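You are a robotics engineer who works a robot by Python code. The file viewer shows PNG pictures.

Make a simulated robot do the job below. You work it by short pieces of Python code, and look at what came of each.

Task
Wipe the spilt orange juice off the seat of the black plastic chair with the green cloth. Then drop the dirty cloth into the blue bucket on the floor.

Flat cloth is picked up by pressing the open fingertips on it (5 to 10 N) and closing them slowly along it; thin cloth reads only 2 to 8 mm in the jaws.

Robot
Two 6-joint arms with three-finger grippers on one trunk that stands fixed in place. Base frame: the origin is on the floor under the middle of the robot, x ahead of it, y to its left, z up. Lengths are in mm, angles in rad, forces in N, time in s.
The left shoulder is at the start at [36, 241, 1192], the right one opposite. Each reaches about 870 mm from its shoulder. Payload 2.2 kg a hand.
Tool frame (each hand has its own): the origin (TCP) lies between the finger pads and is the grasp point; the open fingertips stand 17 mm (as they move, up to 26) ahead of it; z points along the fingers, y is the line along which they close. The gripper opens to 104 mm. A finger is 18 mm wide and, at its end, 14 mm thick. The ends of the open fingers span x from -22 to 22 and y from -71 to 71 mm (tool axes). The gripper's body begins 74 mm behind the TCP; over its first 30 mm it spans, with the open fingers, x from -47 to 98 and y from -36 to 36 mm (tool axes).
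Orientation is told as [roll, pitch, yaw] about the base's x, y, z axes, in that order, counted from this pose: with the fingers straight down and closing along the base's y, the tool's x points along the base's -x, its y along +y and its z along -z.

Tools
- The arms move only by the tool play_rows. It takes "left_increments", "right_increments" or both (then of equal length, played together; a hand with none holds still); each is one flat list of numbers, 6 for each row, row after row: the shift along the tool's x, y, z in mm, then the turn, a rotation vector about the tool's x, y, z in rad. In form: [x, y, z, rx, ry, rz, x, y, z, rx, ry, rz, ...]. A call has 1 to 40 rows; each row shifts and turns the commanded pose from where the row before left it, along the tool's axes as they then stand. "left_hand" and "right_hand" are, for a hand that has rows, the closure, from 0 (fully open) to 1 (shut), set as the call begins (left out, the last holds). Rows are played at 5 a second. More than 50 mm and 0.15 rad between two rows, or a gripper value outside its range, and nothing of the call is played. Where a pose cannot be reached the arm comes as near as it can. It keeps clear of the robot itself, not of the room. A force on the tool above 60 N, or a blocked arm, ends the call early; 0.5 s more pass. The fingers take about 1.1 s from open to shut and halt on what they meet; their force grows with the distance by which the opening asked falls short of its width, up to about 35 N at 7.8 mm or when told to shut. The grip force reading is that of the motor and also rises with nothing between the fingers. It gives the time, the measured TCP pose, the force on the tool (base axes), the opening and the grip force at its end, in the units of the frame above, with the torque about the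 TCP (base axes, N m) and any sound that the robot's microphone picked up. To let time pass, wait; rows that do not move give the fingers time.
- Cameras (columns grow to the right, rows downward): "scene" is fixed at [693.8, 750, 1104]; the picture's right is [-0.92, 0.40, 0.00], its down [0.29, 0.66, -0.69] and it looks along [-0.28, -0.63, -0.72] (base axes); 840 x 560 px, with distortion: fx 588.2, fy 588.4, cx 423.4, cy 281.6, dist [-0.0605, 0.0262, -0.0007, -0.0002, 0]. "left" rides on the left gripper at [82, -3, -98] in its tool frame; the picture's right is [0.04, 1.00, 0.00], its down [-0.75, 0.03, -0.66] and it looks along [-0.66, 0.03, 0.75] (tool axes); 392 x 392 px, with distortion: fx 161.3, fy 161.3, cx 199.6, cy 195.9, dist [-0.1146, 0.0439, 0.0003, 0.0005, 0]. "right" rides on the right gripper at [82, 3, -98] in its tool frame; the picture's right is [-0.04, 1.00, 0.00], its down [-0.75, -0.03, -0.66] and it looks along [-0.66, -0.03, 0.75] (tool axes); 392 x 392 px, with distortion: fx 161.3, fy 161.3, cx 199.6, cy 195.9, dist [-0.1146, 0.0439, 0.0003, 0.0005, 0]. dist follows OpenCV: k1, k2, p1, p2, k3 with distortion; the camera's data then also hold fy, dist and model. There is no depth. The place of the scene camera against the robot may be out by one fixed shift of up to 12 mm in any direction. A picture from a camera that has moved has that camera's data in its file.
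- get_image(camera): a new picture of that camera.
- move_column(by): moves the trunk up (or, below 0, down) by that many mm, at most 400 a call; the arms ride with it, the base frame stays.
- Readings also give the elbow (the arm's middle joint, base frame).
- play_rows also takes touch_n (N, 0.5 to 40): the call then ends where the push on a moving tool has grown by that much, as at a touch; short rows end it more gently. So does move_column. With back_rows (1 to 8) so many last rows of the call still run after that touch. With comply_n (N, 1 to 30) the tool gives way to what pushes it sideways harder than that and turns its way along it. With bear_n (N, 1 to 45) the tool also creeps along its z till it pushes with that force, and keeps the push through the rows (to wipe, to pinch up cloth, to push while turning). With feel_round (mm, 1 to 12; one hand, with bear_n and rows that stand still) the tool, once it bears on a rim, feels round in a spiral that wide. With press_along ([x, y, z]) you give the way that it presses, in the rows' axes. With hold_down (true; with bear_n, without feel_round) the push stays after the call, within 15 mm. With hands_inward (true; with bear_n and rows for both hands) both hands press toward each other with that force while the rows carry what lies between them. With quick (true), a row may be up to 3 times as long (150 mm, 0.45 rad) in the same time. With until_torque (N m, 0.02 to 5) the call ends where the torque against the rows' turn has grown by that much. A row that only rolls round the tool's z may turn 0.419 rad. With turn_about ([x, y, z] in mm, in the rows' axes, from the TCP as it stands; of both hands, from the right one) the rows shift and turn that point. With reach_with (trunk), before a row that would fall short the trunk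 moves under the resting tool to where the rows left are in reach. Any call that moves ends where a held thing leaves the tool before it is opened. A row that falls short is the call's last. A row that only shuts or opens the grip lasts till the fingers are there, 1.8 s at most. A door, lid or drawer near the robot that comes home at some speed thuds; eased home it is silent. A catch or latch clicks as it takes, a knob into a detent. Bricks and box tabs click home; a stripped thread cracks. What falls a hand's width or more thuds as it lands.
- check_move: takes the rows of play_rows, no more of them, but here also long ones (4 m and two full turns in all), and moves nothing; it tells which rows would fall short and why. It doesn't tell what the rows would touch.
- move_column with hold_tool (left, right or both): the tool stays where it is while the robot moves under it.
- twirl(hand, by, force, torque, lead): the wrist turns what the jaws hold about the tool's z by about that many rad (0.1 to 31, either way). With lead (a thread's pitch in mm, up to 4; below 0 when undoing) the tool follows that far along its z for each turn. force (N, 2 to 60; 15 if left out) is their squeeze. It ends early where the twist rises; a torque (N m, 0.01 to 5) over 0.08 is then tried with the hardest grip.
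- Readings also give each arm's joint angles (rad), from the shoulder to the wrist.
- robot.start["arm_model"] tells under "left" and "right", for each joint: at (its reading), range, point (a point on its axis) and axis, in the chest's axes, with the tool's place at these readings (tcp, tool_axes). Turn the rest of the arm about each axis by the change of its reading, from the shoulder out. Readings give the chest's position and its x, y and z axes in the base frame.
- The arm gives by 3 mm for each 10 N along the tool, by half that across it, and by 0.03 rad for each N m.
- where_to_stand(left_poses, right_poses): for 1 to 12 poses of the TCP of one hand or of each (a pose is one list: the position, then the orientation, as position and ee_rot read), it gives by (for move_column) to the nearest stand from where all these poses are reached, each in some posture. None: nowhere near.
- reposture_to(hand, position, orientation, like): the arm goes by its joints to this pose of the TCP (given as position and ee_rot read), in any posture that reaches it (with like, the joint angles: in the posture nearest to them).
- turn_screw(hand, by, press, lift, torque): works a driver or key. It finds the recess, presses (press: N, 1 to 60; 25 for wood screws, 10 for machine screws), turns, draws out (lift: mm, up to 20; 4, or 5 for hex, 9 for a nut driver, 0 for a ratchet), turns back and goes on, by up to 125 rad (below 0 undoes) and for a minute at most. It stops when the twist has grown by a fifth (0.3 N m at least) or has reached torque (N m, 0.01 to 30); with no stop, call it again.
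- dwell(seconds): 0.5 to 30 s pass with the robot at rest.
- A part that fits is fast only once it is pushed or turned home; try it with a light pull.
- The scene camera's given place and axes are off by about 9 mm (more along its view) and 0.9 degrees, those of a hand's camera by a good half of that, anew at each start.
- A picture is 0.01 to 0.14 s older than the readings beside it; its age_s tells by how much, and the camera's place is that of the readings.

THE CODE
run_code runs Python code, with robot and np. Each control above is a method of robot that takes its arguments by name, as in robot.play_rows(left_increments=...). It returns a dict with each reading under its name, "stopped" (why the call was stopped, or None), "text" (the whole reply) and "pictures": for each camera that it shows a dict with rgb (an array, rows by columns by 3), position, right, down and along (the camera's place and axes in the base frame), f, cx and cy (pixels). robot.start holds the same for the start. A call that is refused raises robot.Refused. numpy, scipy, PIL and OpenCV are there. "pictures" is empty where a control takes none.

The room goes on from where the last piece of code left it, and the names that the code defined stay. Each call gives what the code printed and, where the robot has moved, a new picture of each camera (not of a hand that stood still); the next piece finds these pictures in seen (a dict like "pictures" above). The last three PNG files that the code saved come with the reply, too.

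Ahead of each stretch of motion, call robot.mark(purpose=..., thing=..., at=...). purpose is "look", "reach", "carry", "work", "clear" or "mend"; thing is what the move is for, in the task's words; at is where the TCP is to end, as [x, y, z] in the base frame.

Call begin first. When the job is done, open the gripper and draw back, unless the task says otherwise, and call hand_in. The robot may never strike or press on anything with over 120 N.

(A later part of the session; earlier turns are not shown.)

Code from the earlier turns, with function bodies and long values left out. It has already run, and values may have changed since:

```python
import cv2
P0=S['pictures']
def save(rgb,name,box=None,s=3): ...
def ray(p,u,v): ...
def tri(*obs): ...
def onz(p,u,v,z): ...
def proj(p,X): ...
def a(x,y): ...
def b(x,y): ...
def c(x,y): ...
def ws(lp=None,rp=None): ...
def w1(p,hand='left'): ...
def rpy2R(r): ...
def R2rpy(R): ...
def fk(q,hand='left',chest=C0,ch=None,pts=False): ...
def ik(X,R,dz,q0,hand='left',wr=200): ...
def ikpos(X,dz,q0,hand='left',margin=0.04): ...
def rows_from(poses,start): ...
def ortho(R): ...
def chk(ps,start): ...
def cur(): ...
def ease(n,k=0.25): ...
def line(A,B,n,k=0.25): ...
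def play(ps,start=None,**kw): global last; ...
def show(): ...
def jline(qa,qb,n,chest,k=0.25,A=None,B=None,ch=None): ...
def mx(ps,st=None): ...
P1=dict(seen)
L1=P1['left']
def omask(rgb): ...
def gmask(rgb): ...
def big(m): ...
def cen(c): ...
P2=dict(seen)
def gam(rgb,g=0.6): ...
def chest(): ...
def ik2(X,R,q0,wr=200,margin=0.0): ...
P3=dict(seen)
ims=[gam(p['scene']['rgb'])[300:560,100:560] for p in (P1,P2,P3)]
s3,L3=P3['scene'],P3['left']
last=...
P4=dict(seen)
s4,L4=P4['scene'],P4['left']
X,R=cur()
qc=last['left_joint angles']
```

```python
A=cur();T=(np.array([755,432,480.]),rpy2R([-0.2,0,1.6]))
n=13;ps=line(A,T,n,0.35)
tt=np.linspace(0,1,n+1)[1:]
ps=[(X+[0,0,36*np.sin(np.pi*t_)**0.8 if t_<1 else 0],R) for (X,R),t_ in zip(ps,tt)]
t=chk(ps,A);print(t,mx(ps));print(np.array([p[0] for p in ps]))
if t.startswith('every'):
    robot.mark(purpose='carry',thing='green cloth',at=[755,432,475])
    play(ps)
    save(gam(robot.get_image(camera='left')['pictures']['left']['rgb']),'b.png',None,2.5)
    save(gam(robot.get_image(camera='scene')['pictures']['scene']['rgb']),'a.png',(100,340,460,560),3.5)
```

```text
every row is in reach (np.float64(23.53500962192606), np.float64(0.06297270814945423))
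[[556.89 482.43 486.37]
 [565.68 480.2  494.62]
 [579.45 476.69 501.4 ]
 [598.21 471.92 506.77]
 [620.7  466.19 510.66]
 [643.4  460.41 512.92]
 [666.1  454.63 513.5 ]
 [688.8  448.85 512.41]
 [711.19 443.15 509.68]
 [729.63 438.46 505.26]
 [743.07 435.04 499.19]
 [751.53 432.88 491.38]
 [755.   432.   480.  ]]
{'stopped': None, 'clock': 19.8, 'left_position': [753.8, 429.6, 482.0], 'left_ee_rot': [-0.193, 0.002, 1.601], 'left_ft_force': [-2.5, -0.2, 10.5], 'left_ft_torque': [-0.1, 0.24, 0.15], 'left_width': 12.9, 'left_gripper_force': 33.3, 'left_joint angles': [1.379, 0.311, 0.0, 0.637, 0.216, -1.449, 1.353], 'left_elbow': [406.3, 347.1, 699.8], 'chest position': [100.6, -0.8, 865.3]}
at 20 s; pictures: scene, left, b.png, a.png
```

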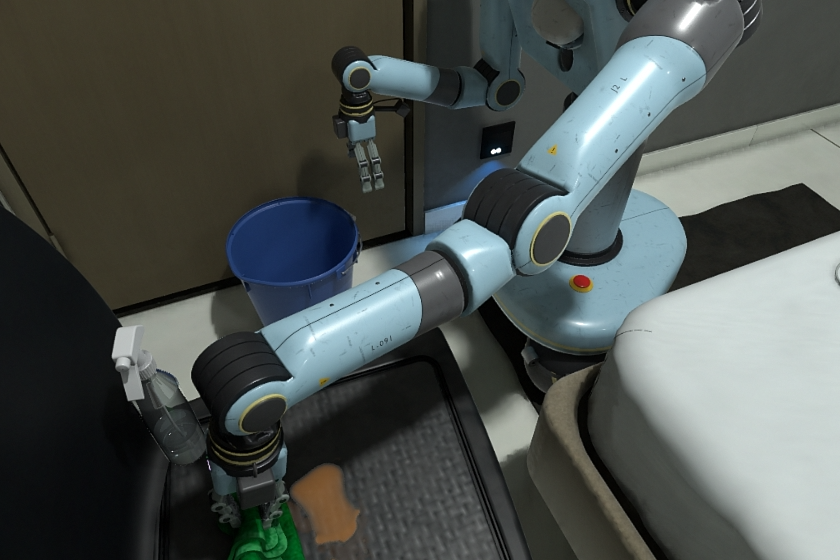

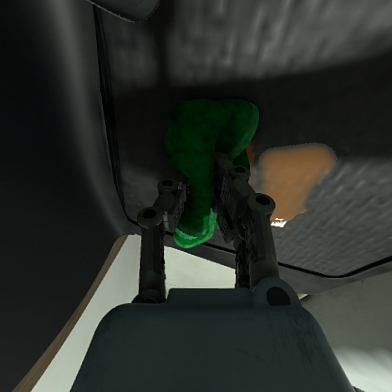

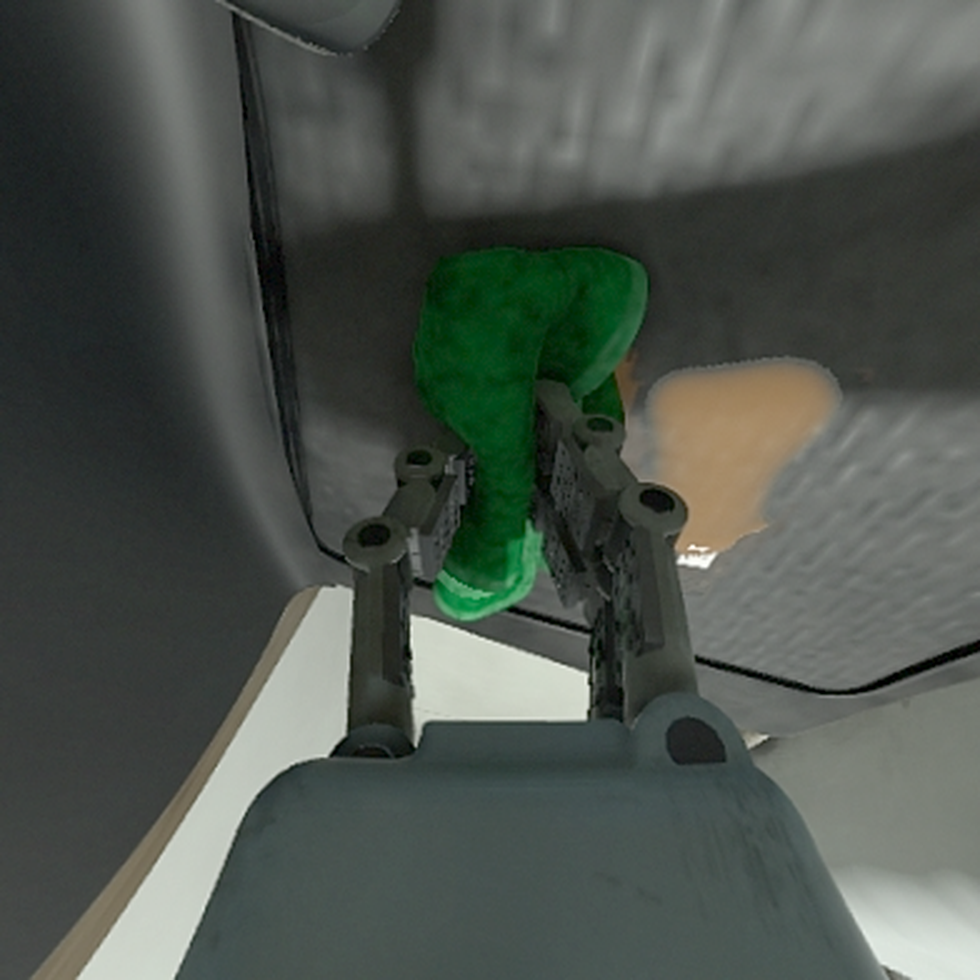

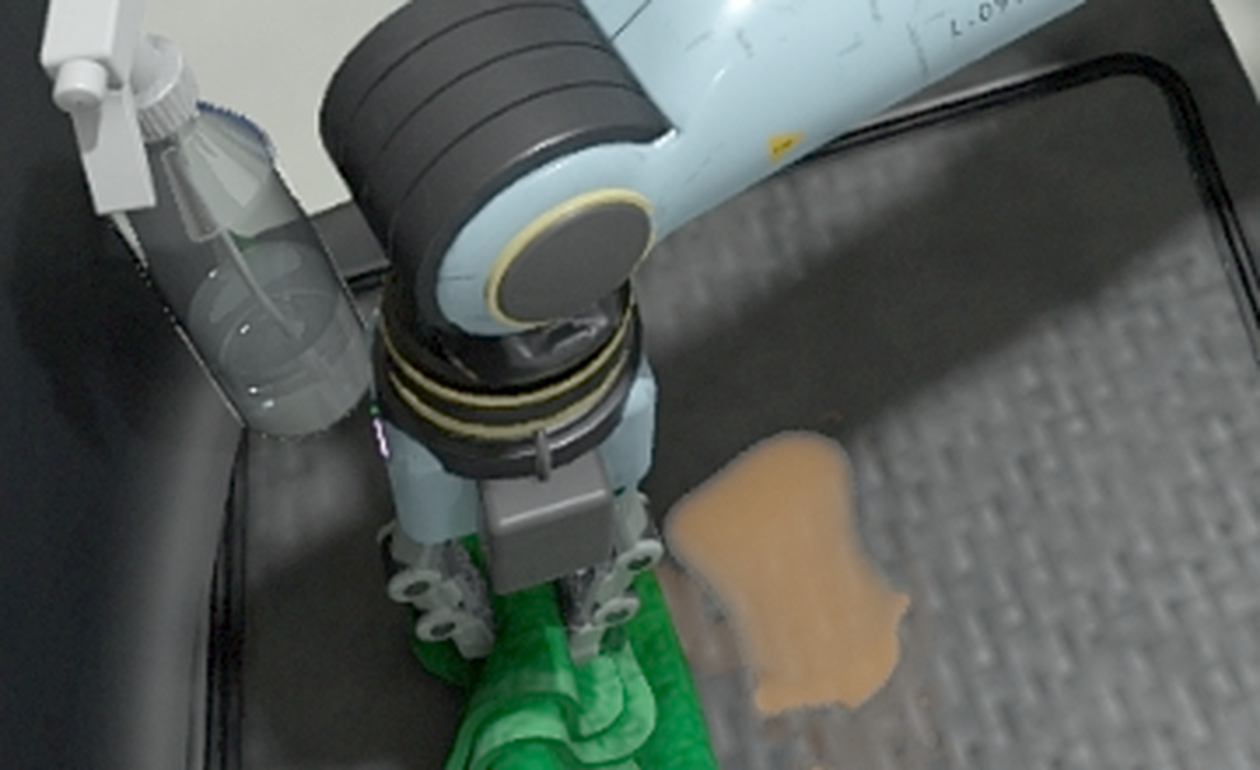

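```python
P5=dict(seen)
def avg(cam,n=5):
    ps_=[robot.get_image(camera=cam)['pictures'][cam] for _ in range(n)]
    p=dict(ps_[0]);p['rgb']=np.mean([q['rgb'] for q in ps_],0);return p
def top(p,z=428,x0=460,x1=880,y0=280,y1=660,s=2):
    xs=np.arange(x1,x0,-1/s);ys=np.arange(y0,y1,1/s)
    G=np.array(np.meshgrid(xs,ys)).reshape(2,-1).T
    W=np.c_[G,np.full(len(G),z)]
    Xc=(W-p['position'])@np.array([p['right'],p['down'],p['along']]).T
    x=Xc[:,0]/Xc[:,2];y=Xc[:,1]/Xc[:,2];r2=x*x+y*y;k1,k2,p1,p2,_=p['dist'];f=1+k1*r2+k2*r2*r2
    u=p['f']*(x*f+2*p1*x*y+p2*(r2+2*x*x))+p['cx'];v=p['fy']*(y*f+p1*(r2+2*y*y)+2*p2*x*y)+p['cy']
    u[Xc[:,2]<5]=-9
    sh=(len(ys),len(xs))
    im=cv2.remap(np.asarray(p['rgb']).astype(np.float32),u.reshape(sh).astype(np.float32),v.reshape(sh).astype(np.float32),cv2.INTER_LINEAR)
    g=gam(np.clip(im,0,255)).copy()
    bl=cv2.GaussianBlur(im,(0,0),2)
    o=(bl[...,0]-bl[...,2])/(bl.mean(2)+10)
    h=cv2.applyColorMap(np.clip(o*700+40,0,255).astype(np.uint8),cv2.COLORMAP_INFERNO)[...,::-1].copy()
    for I in (g,h):
        for xx in range(500,x1,50):
            cv2.line(I,(int((x1-xx)*s),0),(int((x1-xx)*s),12),(0,255,255),1);cv2.putText(I,str(xx),(int((x1-xx)*s)-14,26),0,.45,(0,255,255),1)
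            for yy in range(300,y1,50): cv2.circle(I,(int((x1-xx)*s),int((yy-y0)*s)),1,(0,255,255),-1)
        for yy in range(300,y1,50): cv2.putText(I,str(yy),(2,int((yy-y0)*s)+4),0,.45,(0,255,255),1)
    return np.hstack([g,h])
def maps():
    save(top(avg('scene')),'a.png',None,1);save(top(avg('left')),'b.png',None,1)
maps()
```

```text
at 20 s; pictures: a.png, b.png
```

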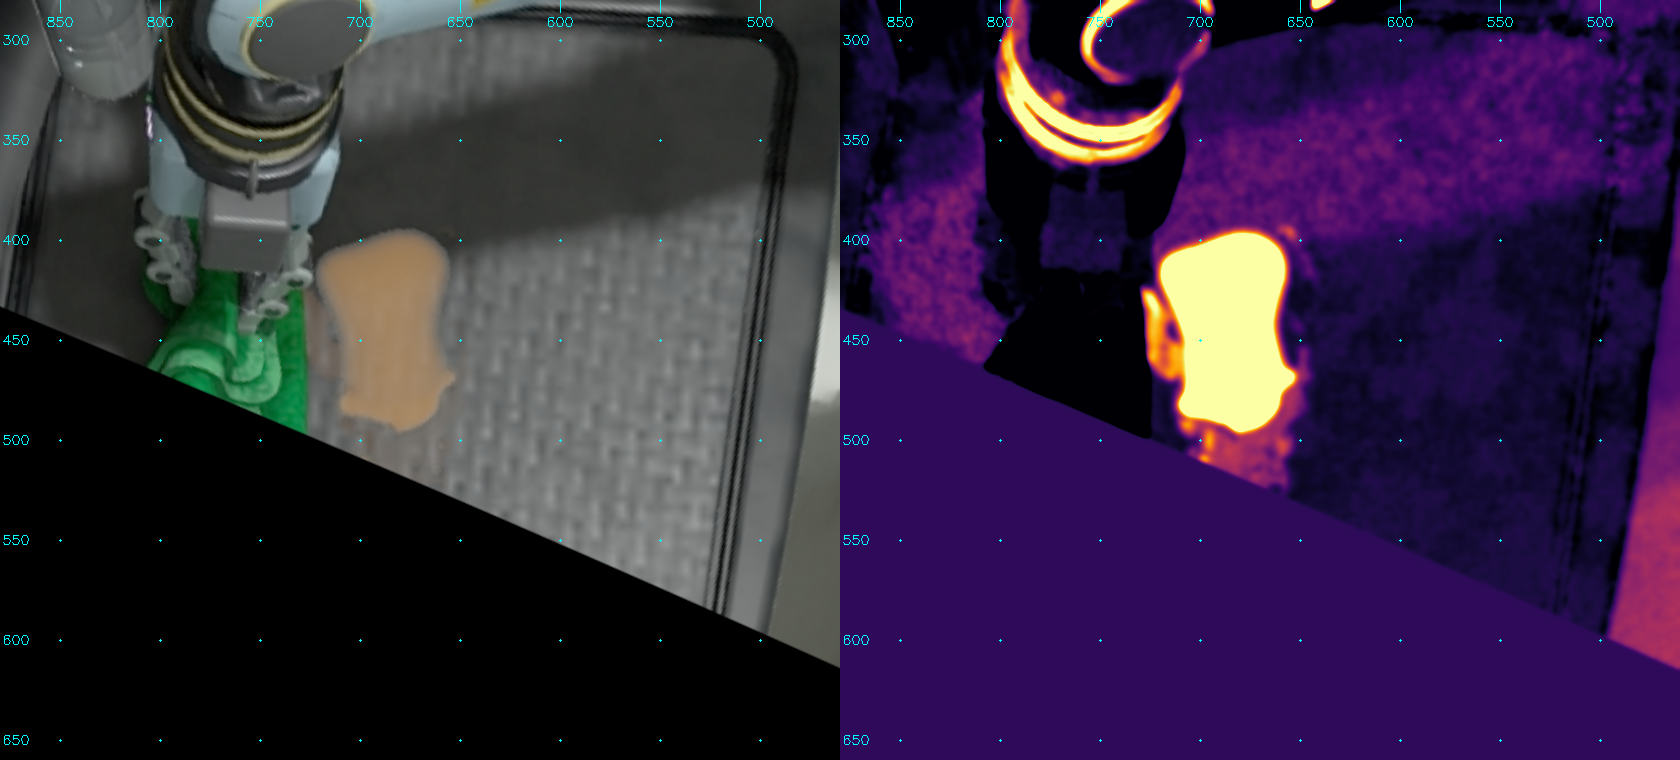

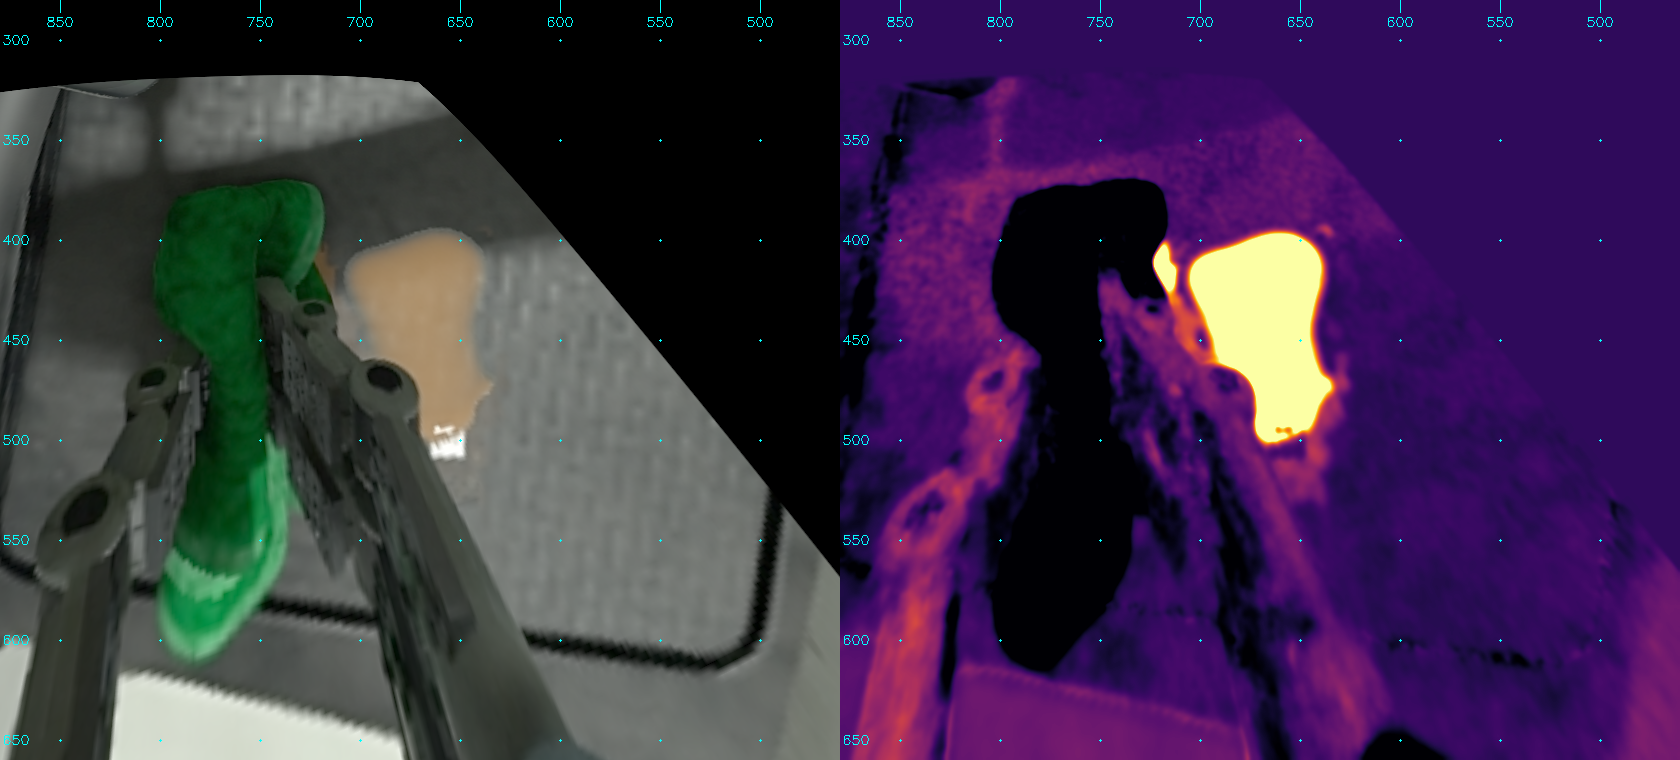

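```python
def lean(x,y=430): 
    r=np.hypot(x-119,y-242)
    return float(np.clip((r-540)/125*0.2,0,0.4))
def wipe(pts,step=9,yaw=1.6,N=8,sm=2):
    from scipy.ndimage import gaussian_filter1d
    A=cur();P=np.array([A[0][:2]]+[list(p) for p in pts],float)
    d=np.r_[0,np.cumsum(np.linalg.norm(np.diff(P,axis=0),axis=1))]
    s=np.linspace(0,d[-1],int(d[-1]/2)+1);Q=np.c_[np.interp(s,d,P[:,0]),np.interp(s,d,P[:,1])]
    Q=gaussian_filter1d(Q,sm*2,axis=0,mode='nearest');Q[0]=P[0];Q[-1]=P[-1]
    d=np.r_[0,np.cumsum(np.linalg.norm(np.diff(Q,axis=0),axis=1))]
    n=int(np.ceil(d[-1]/step))+1;assert n<=40,n
    s=ease(n,min(0.25,1.5/n))*d[-1]
    ps=[]
    for x,y in zip(np.interp(s,d,Q[:,0]),np.interp(s,d,Q[:,1])):
        ps.append((np.array([x,y,A[0][2]]),rpy2R([-lean(x,y),0,yaw])))
    t=chk(ps,A);print(n,t,mx(ps))
    if not t.startswith('every'): return
    robot.mark(purpose='work',thing='spilt orange juice',at=[float(v) for v in ps[-1][0]])
    play(ps,bear_n=N)
wipe([(720,436),(605,436)],step=8)
maps()
```

```text
20 every row is in reach (np.float64(8.008637577081801), np.float64(0.012147461063557019))
{'stopped': None, 'clock': 24.4, 'left_position': [608.7, 436.2, 480.6], 'left_ee_rot': [-0.018, 0.0, 1.599], 'left_ft_force': [3.2, -0.4, 7.9], 'left_ft_torque': [-0.05, -0.26, 0.09], 'left_width': 12.9, 'left_gripper_force': 33.0, 'left_joint angles': [0.932, 0.468, 0.0, 1.381, 0.431, -1.913, 1.508], 'left_elbow': [302.7, 396.4, 603.7], 'chest position': [101.1, -0.7, 865.0]}
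at 24 s; pictures: scene, left, a.png, b.png
```

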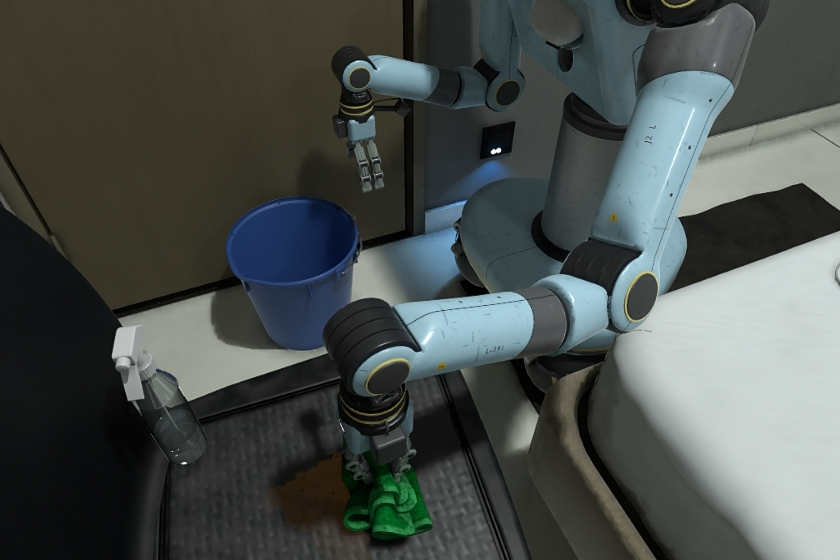

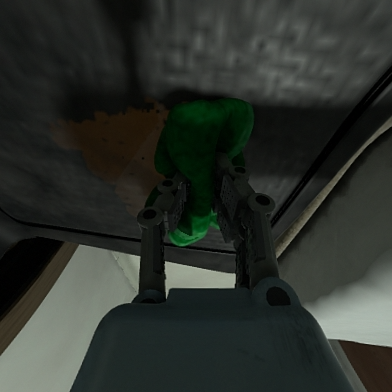

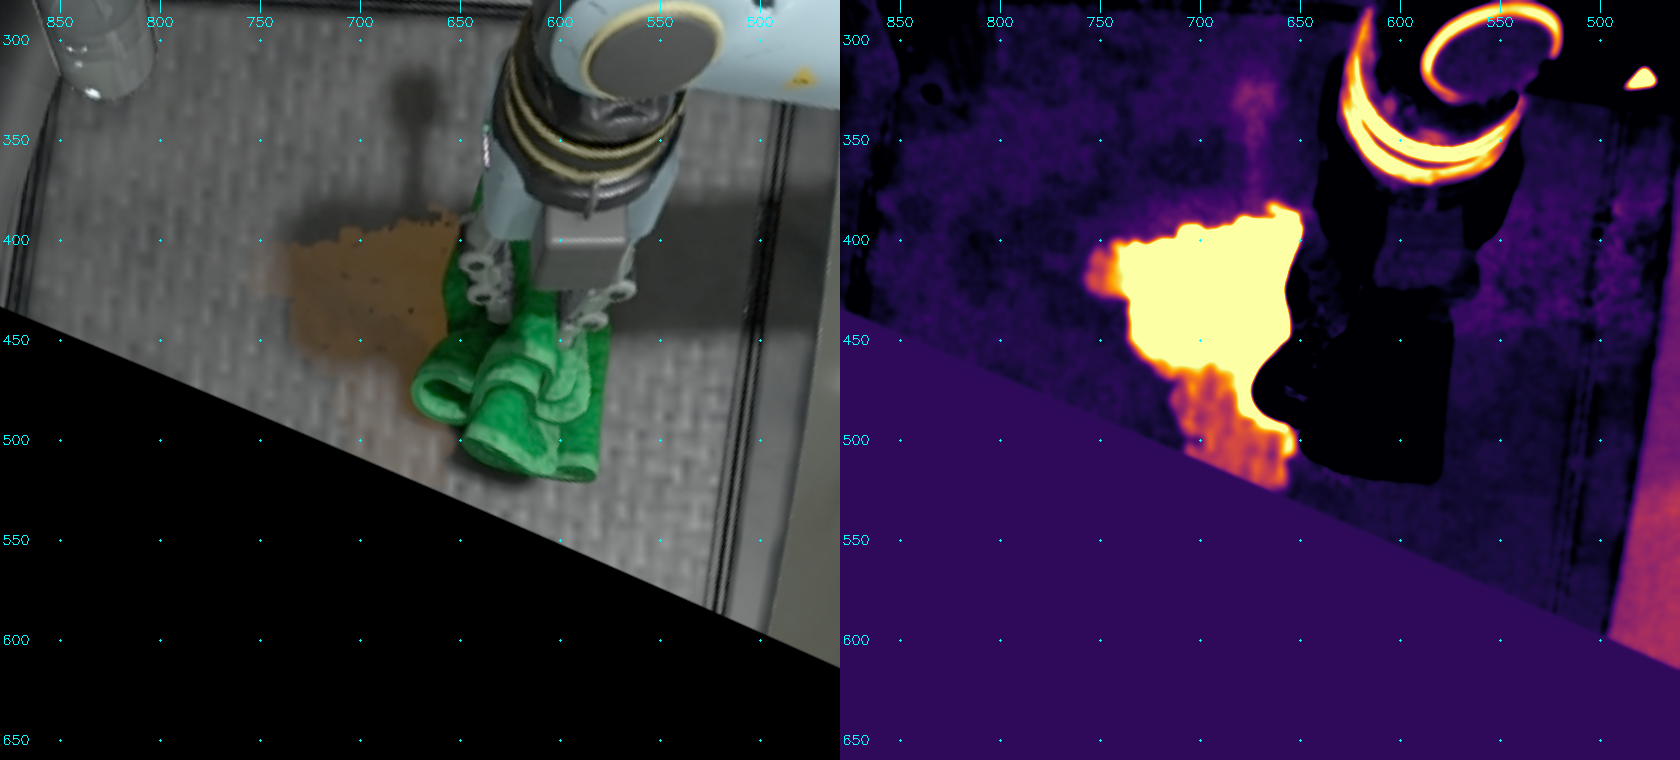

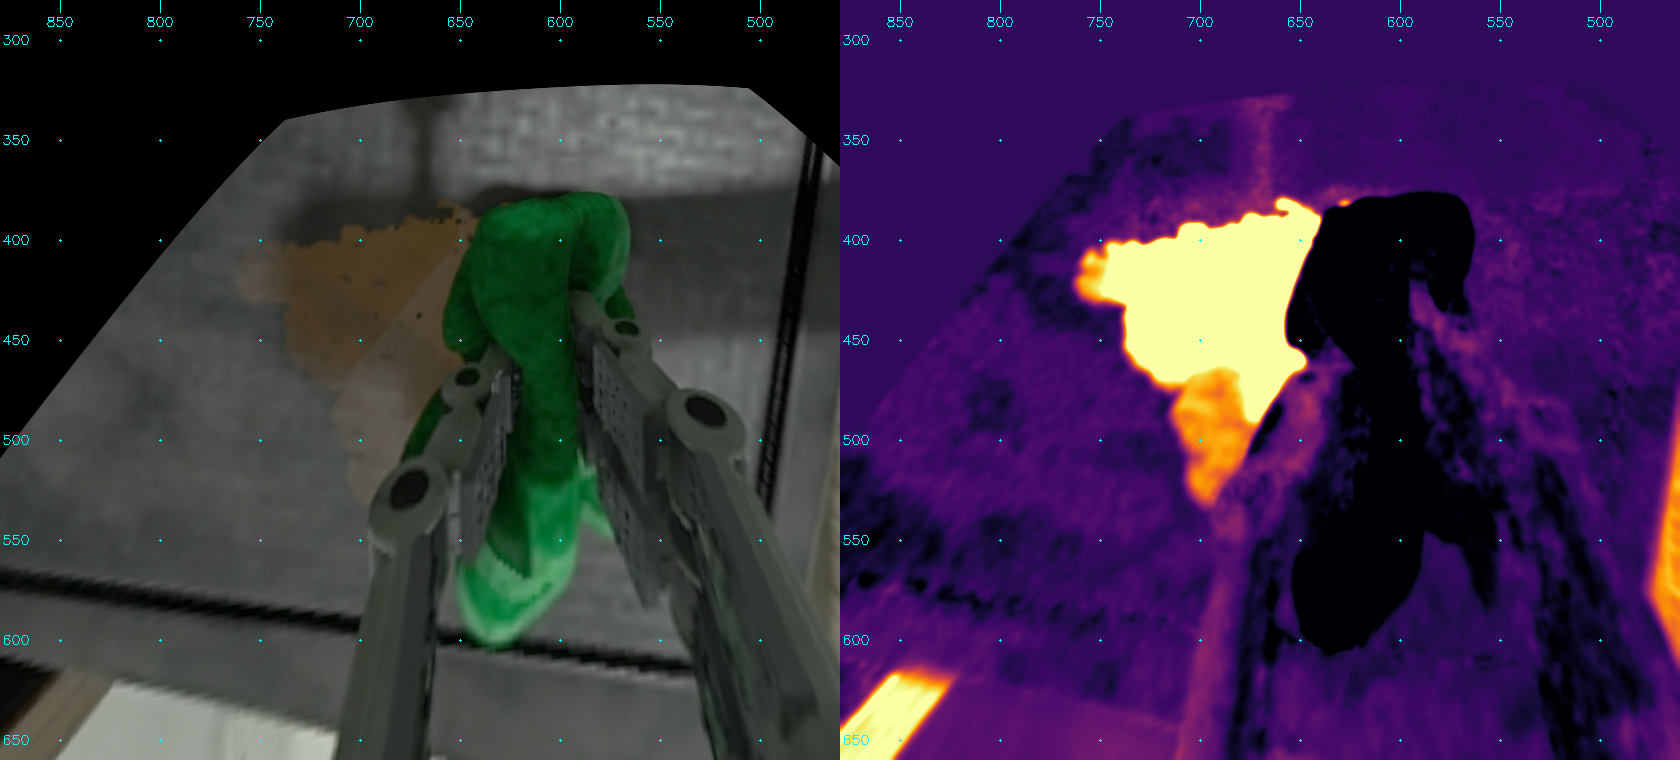

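```python
wipe([(620,425),(765,422)],step=8,N=12)
maps()
```

```text
21 every row is in reach (np.float64(8.128831799593057), np.float64(0.018027755628470622))
{'stopped': None, 'clock': 29.1, 'left_position': [761.1, 422.2, 482.4], 'left_ee_rot': [-0.183, 0.003, 1.598], 'left_ft_force': [-3.4, -0.6, 7.7], 'left_ft_torque': [-0.07, 0.37, 0.08], 'left_width': 12.9, 'left_gripper_force': 33.3, 'left_joint angles': [1.421, 0.293, 0.0, 0.562, 0.195, -1.421, 1.349], 'left_elbow': [414.7, 339.9, 711.3], 'chest position': [100.9, -0.8, 865.1]}
at 29 s; pictures: scene, left, a.png, b.png
```

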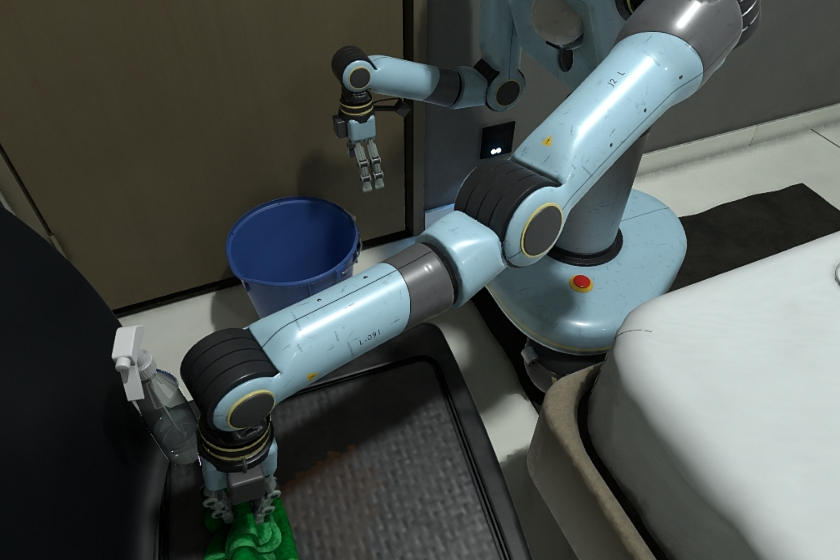

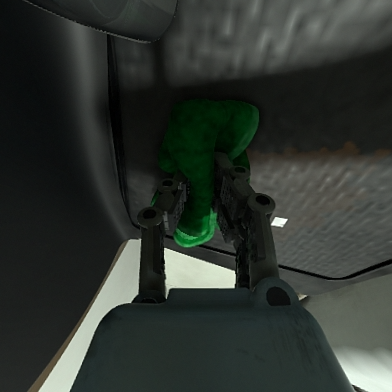

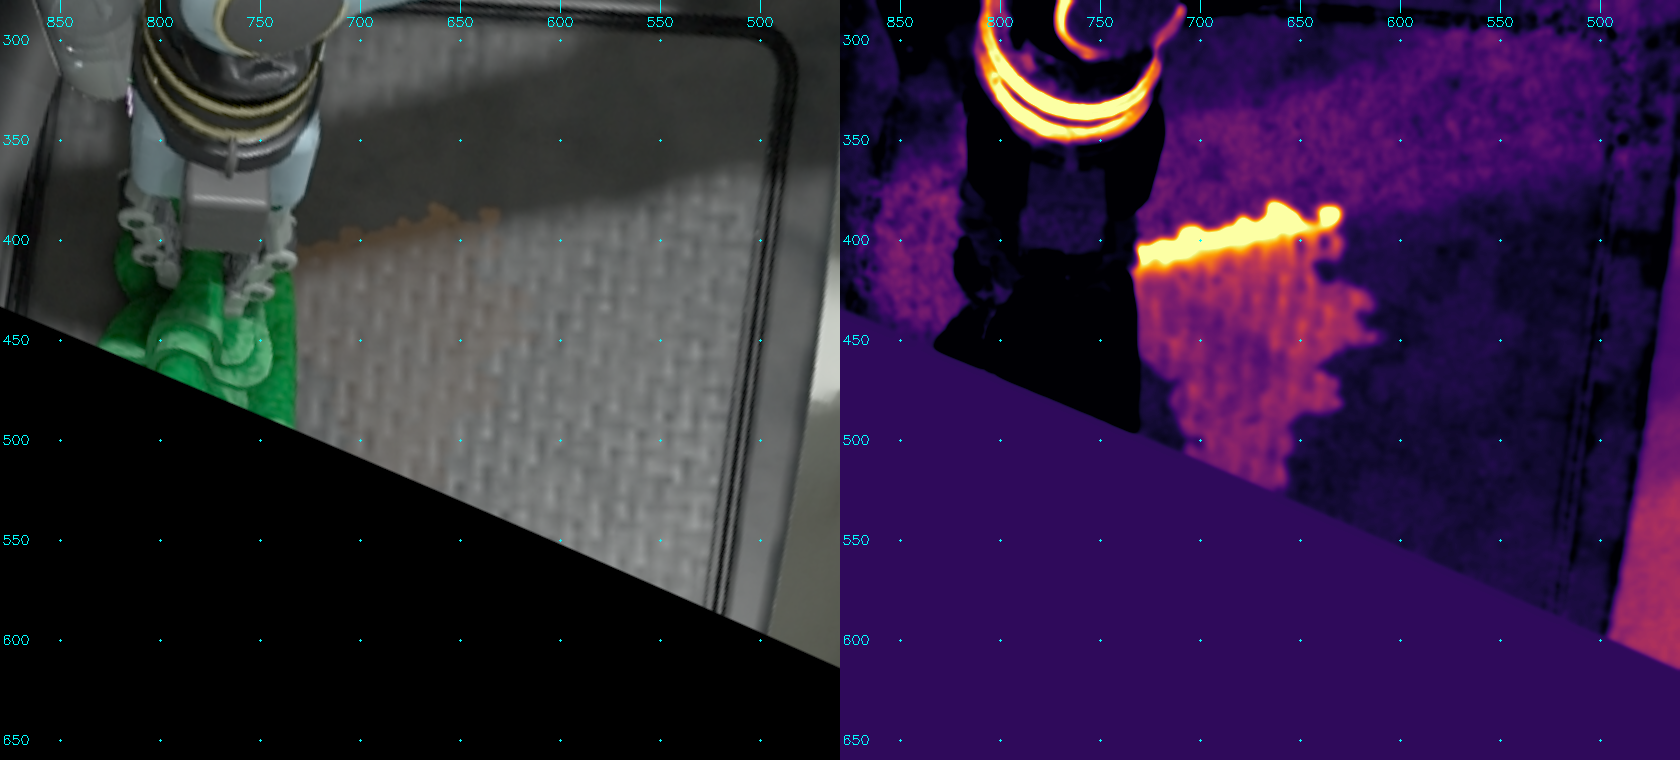

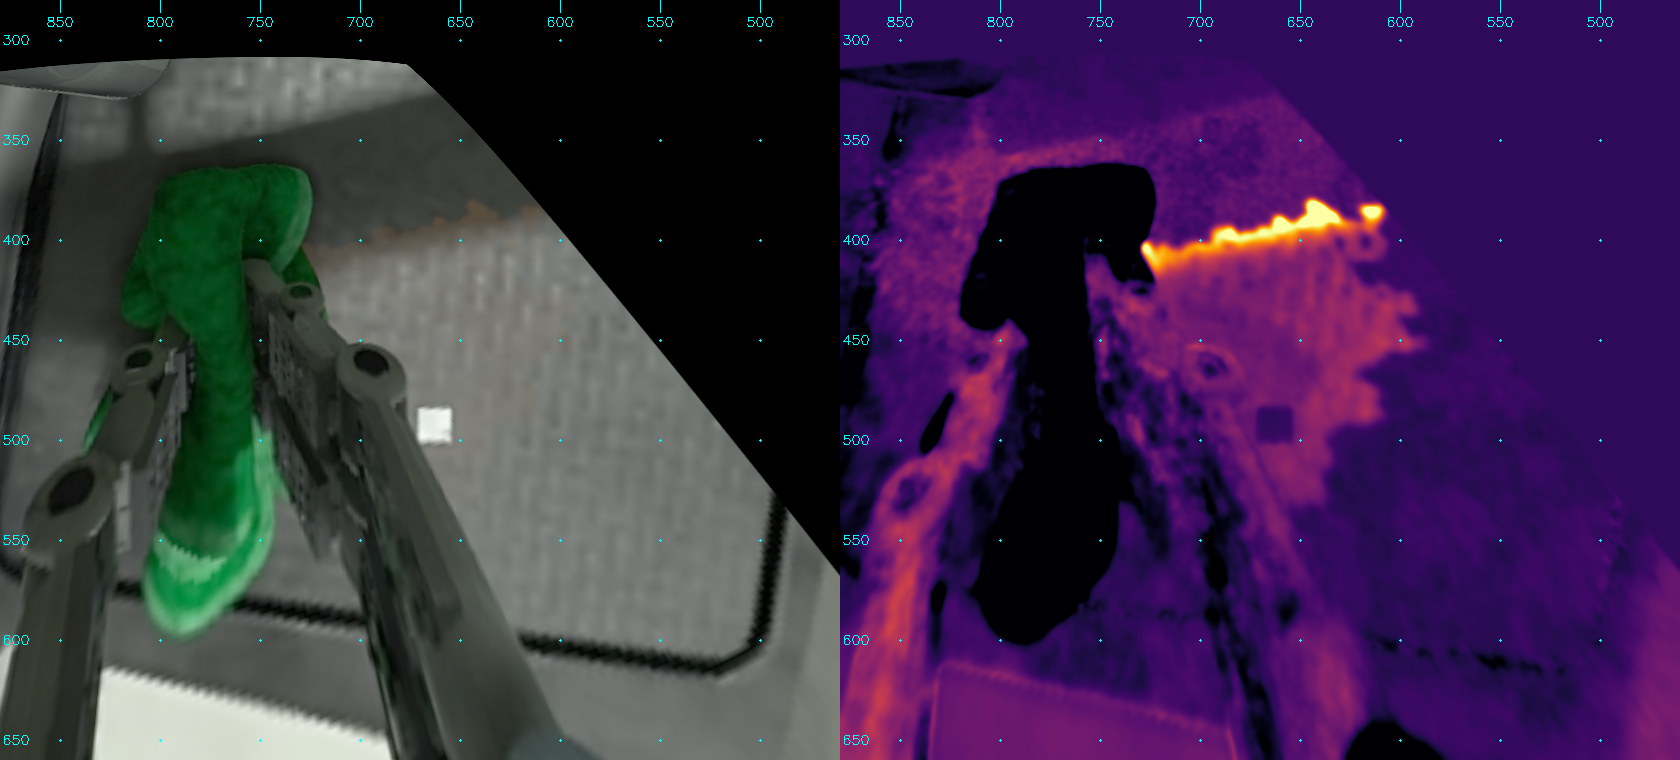

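```python
H={}
def rb(p,z=428,x0=560,x1=820,y0=340,y1=580,s=2):
    xs=np.arange(x1,x0,-1/s);ys=np.arange(y0,y1,1/s)
    G=np.array(np.meshgrid(xs,ys)).reshape(2,-1).T
    uv=proj(p,np.c_[G,np.full(len(G),z)]).astype(np.float32);sh=(len(ys),len(xs))
    return cv2.remap(np.asarray(p['rgb']).astype(np.float32),uv[:,0].reshape(sh),uv[:,1].reshape(sh),cv2.INTER_LINEAR)
def samp(p,x,y,z=428,r=3):
    u,v=np.round(proj(p,[x,y,z])[0]).astype(int)
    return np.asarray(p['rgb'],float)[max(v-r,0):v+r+1,u-r:u+r+1].reshape(-1,3).mean(0)
def table(p):
    xs=(770,745,720,700,680,660,640,620,590)
    print('   ',xs)
    for y in (370,392,410,430,450,470,490,505):
        print(y,['%3.0f/%3.0f'%(c_[0]-c_[2],c_[2]) if np.isfinite(c_).all() else '   -   ' for c_ in (samp(p,x,y) for x in xs)])
import warnings;warnings.filterwarnings('ignore')
H[2]=avg('scene');table(P5['scene']);table(H[2])
```

```text
(770, 745, 720, 700, 680, 660, 640, 620, 590)
370 [' -1/ 17', ' -3/ 45', '-27/104', '  0/ 15', '  1/ 17', '  1/ 18', '  1/ 17', '  1/ 18', '  0/ 18']
392 [' -2/ 63', ' -2/ 70', ' -5/ 29', '  1/ 16', '  3/ 23', '  2/ 17', '  1/ 17', '  0/ 19', '  0/ 25']
410 [' -1/ 27', ' -1/ 30', '  9/ 30', ' 61/ 45', ' 70/ 45', ' 31/ 51', ' -1/ 44', ' -1/ 55', ' -1/ 64']
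430 [' -6/  7', ' -4/ 68', ' 10/ 38', ' 67/ 52', ' 68/ 55', ' 16/ 56', ' -2/ 58', ' -1/ 59', ' -1/ 67']
450 ['-15/ 34', '-18/ 42', ' 13/ 51', ' 57/ 54', ' 66/ 55', ' 12/ 59', ' -2/ 62', ' -2/ 69', ' -2/ 67']
470 ['-14/ 28', '-26/ 60', '  2/ 51', ' 53/ 56', ' 66/ 56', ' 48/ 60', ' -2/ 61', ' -2/ 67', ' -1/ 67']
490 ['   -   ', '-17/ 18', ' -2/ 58', ' 19/ 59', ' 66/ 56', '  7/ 62', ' -2/ 69', ' -2/ 67', ' -2/ 78']
505 ['   -   ', '   -   ', '   -   ', '  8/ 60', '  8/ 60', '  8/ 62', ' -2/ 72', ' -2/ 74', ' -2/ 73']
    (770, 745, 720, 700, 680, 660, 640, 620, 590)
370 [' -2/ 53', '-12/ 65', '  1/ 15', '  1/ 15', '  1/ 17', '  1/ 17', '  1/ 16', '  1/ 18', '  1/ 18']
392 [' -1/ 28', ' -3/ 45', '  1/ 14', '  5/ 16', ' 13/ 17', ' 19/ 19', ' 12/ 27', ' -0/ 42', ' -1/ 50']
410 [' -2/  7', ' -3/ 54', ' 13/ 22', ' 10/ 34', '  8/ 41', '  8/ 48', '  3/ 56', ' -1/ 63', ' -1/ 66']
430 ['-15/ 28', ' -9/ 27', '  5/ 47', '  5/ 52', '  5/ 56', '  7/ 52', '  6/ 56', '  7/ 56', ' -2/ 67']
450 ['-16/ 27', '-17/ 37', '  5/ 54', '  5/ 52', '  3/ 61', '  7/ 55', '  7/ 58', '  4/ 66', ' -2/ 67']
470 ['-18/ 38', '-18/ 27', ' -0/ 53', '  5/ 57', '  4/ 61', '  6/ 63', '  6/ 57', ' -2/ 68', ' -1/ 67']
490 ['   -   ', '-20/ 26', ' -2/ 59', '  4/ 61', '  5/ 56', '  5/ 64', ' -1/ 68', ' -2/ 68', ' -2/ 77']
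505 ['   -   ', '   -   ', '   -   ', '  3/ 60', '  5/ 61', '  4/ 63', ' -2/ 72', ' -2/ 74', ' -2/ 73']
at 29 s; pictures: none, as the robot has not moved
```

```python
wipe([(735,403),(605,398),(592,420),(600,442),(755,442)],step=11,N=12)
if not last['stopped']:
    H[3]=avg('scene');table(H[3])
    wipe([(752,462),(730,478),(618,478),(612,496),(628,512),(735,512)],step=11,N=12)
H[4]=avg('scene');table(H[4])
maps()
```

```text
34 every row is in reach (np.float64(10.97316930262059), np.float64(0.017417287858043567))
{'stopped': None, 'clock': 36.5, 'left_position': [754.9, 442.7, 482.0], 'left_ee_rot': [-0.204, 0.001, 1.6], 'left_ft_force': [-3.1, -0.6, 6.0], 'left_ft_torque': [-0.09, 0.29, 0.07], 'left_width': 12.9, 'left_gripper_force': 33.4, 'left_joint angles': [1.391, 0.328, 0.0, 0.606, 0.225, -1.421, 1.33], 'left_elbow': [405.3, 353.1, 704.3], 'chest position': [101.0, -0.7, 865.0]}
    (770, 745, 720, 700, 680, 660, 640, 620, 590)
370 [' 16/ 31', ' 11/ 23', '-11/ 65', '  1/ 15', '  1/ 17', '  1/ 17', '  0/ 17', '  1/ 18', '  1/ 18']
392 [' -1/ 46', ' -2/ 42', '-24/ 93', '  2/ 16', '  7/ 17', ' 10/ 17', '  8/ 17', '  1/ 18', '  1/ 18']
410 [' -1/ 42', ' -1/ 61', '  6/ 16', '  9/ 16', '  9/ 15', '  9/ 16', '  4/ 22', ' -0/ 35', ' -1/ 51']
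430 [' -2/ 17', ' -2/ 43', '  6/ 18', '  4/ 31', '  3/ 45', '  2/ 49', '  1/ 57', '  2/ 57', ' -2/ 67']
450 [' -9/ 11', ' -6/ 32', '  1/ 53', '  1/ 53', '  1/ 62', '  2/ 56', '  2/ 60', '  1/ 67', ' -2/ 66']
470 ['-16/ 25', '-24/ 54', ' -1/ 53', '  1/ 59', '  1/ 63', '  1/ 65', '  1/ 59', ' -2/ 67', ' -1/ 67']
490 ['   -   ', '-20/ 41', ' -2/ 59', '  0/ 63', '  1/ 57', '  1/ 66', ' -1/ 69', ' -2/ 68', ' -2/ 77']
505 ['   -   ', '   -   ', '   -   ', ' -0/ 62', '  2/ 63', '  1/ 65', ' -2/ 72', ' -2/ 74', ' -2/ 72']
29 every row is in reach (np.float64(10.759571518377472), np.float64(0.01689521420075601))
{'stopped': None, 'clock': 42.9, 'left_position': [736.3, 511.7, 481.3], 'left_ee_rot': [-0.214, -0.007, 1.603], 'left_ft_force': [-3.3, 0.4, 6.5], 'left_ft_torque': [-0.04, 0.24, 0.06], 'left_width': 12.9, 'left_gripper_force': 33.5, 'left_joint angles': [1.419, 0.436, 0.0, 0.51, 0.291, -1.367, 1.218], 'left_elbow': [401.5, 384.4, 718.9], 'chest position': [101.1, -0.6, 865.0]}
    (770, 745, 720, 700, 680, 660, 640, 620, 590)
370 [' -1/ 46', ' -1/ 17', ' -1/ 31', ' -2/ 45', ' -4/ 62', ' -7/ 46', '-31/123', '-48/197', '-46/181']
392 [' -1/ 49', ' -1/ 11', ' -1/ 28', ' -5/ 42', '-29/119', '-43/178', '-45/192', '-42/158', ' -6/ 66']
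410 ['  1/ 15', ' -0/  6', '-11/ 44', '-41/164', ' 21/131', ' 28/ 82', '-29/111', ' -2/ 24', '  0/ 18']
430 ['  5/  9', ' -0/  5', '-27/109', '  2/ 41', ' -0/ 42', '  2/ 23', '  3/ 17', '  3/ 18', '  0/ 18']
450 [' -2/ 12', '  8/ 15', ' -1/ 17', ' -1/ 24', '  2/ 19', '  3/ 16', '  3/ 17', '  3/ 17', '  0/ 19']
470 ['-19/ 77', '  5/ 19', ' 11/ 36', ' -6/ 56', '  2/ 17', '  3/ 18', '  3/ 17', ' -0/ 29', ' -1/ 57']
490 ['   -   ', ' -1/ 46', ' -2/ 79', '-16/ 69', '  3/ 23', '  1/ 45', ' -1/ 62', ' -2/ 67', ' -2/ 77']
505 ['   -   ', '   -   ', '   -   ', ' -0/ 38', ' -0/ 58', ' -1/ 65', ' -2/ 72', ' -2/ 74', ' -2/ 72']
at 43 s; pictures: scene, left, a.png, b.png
```

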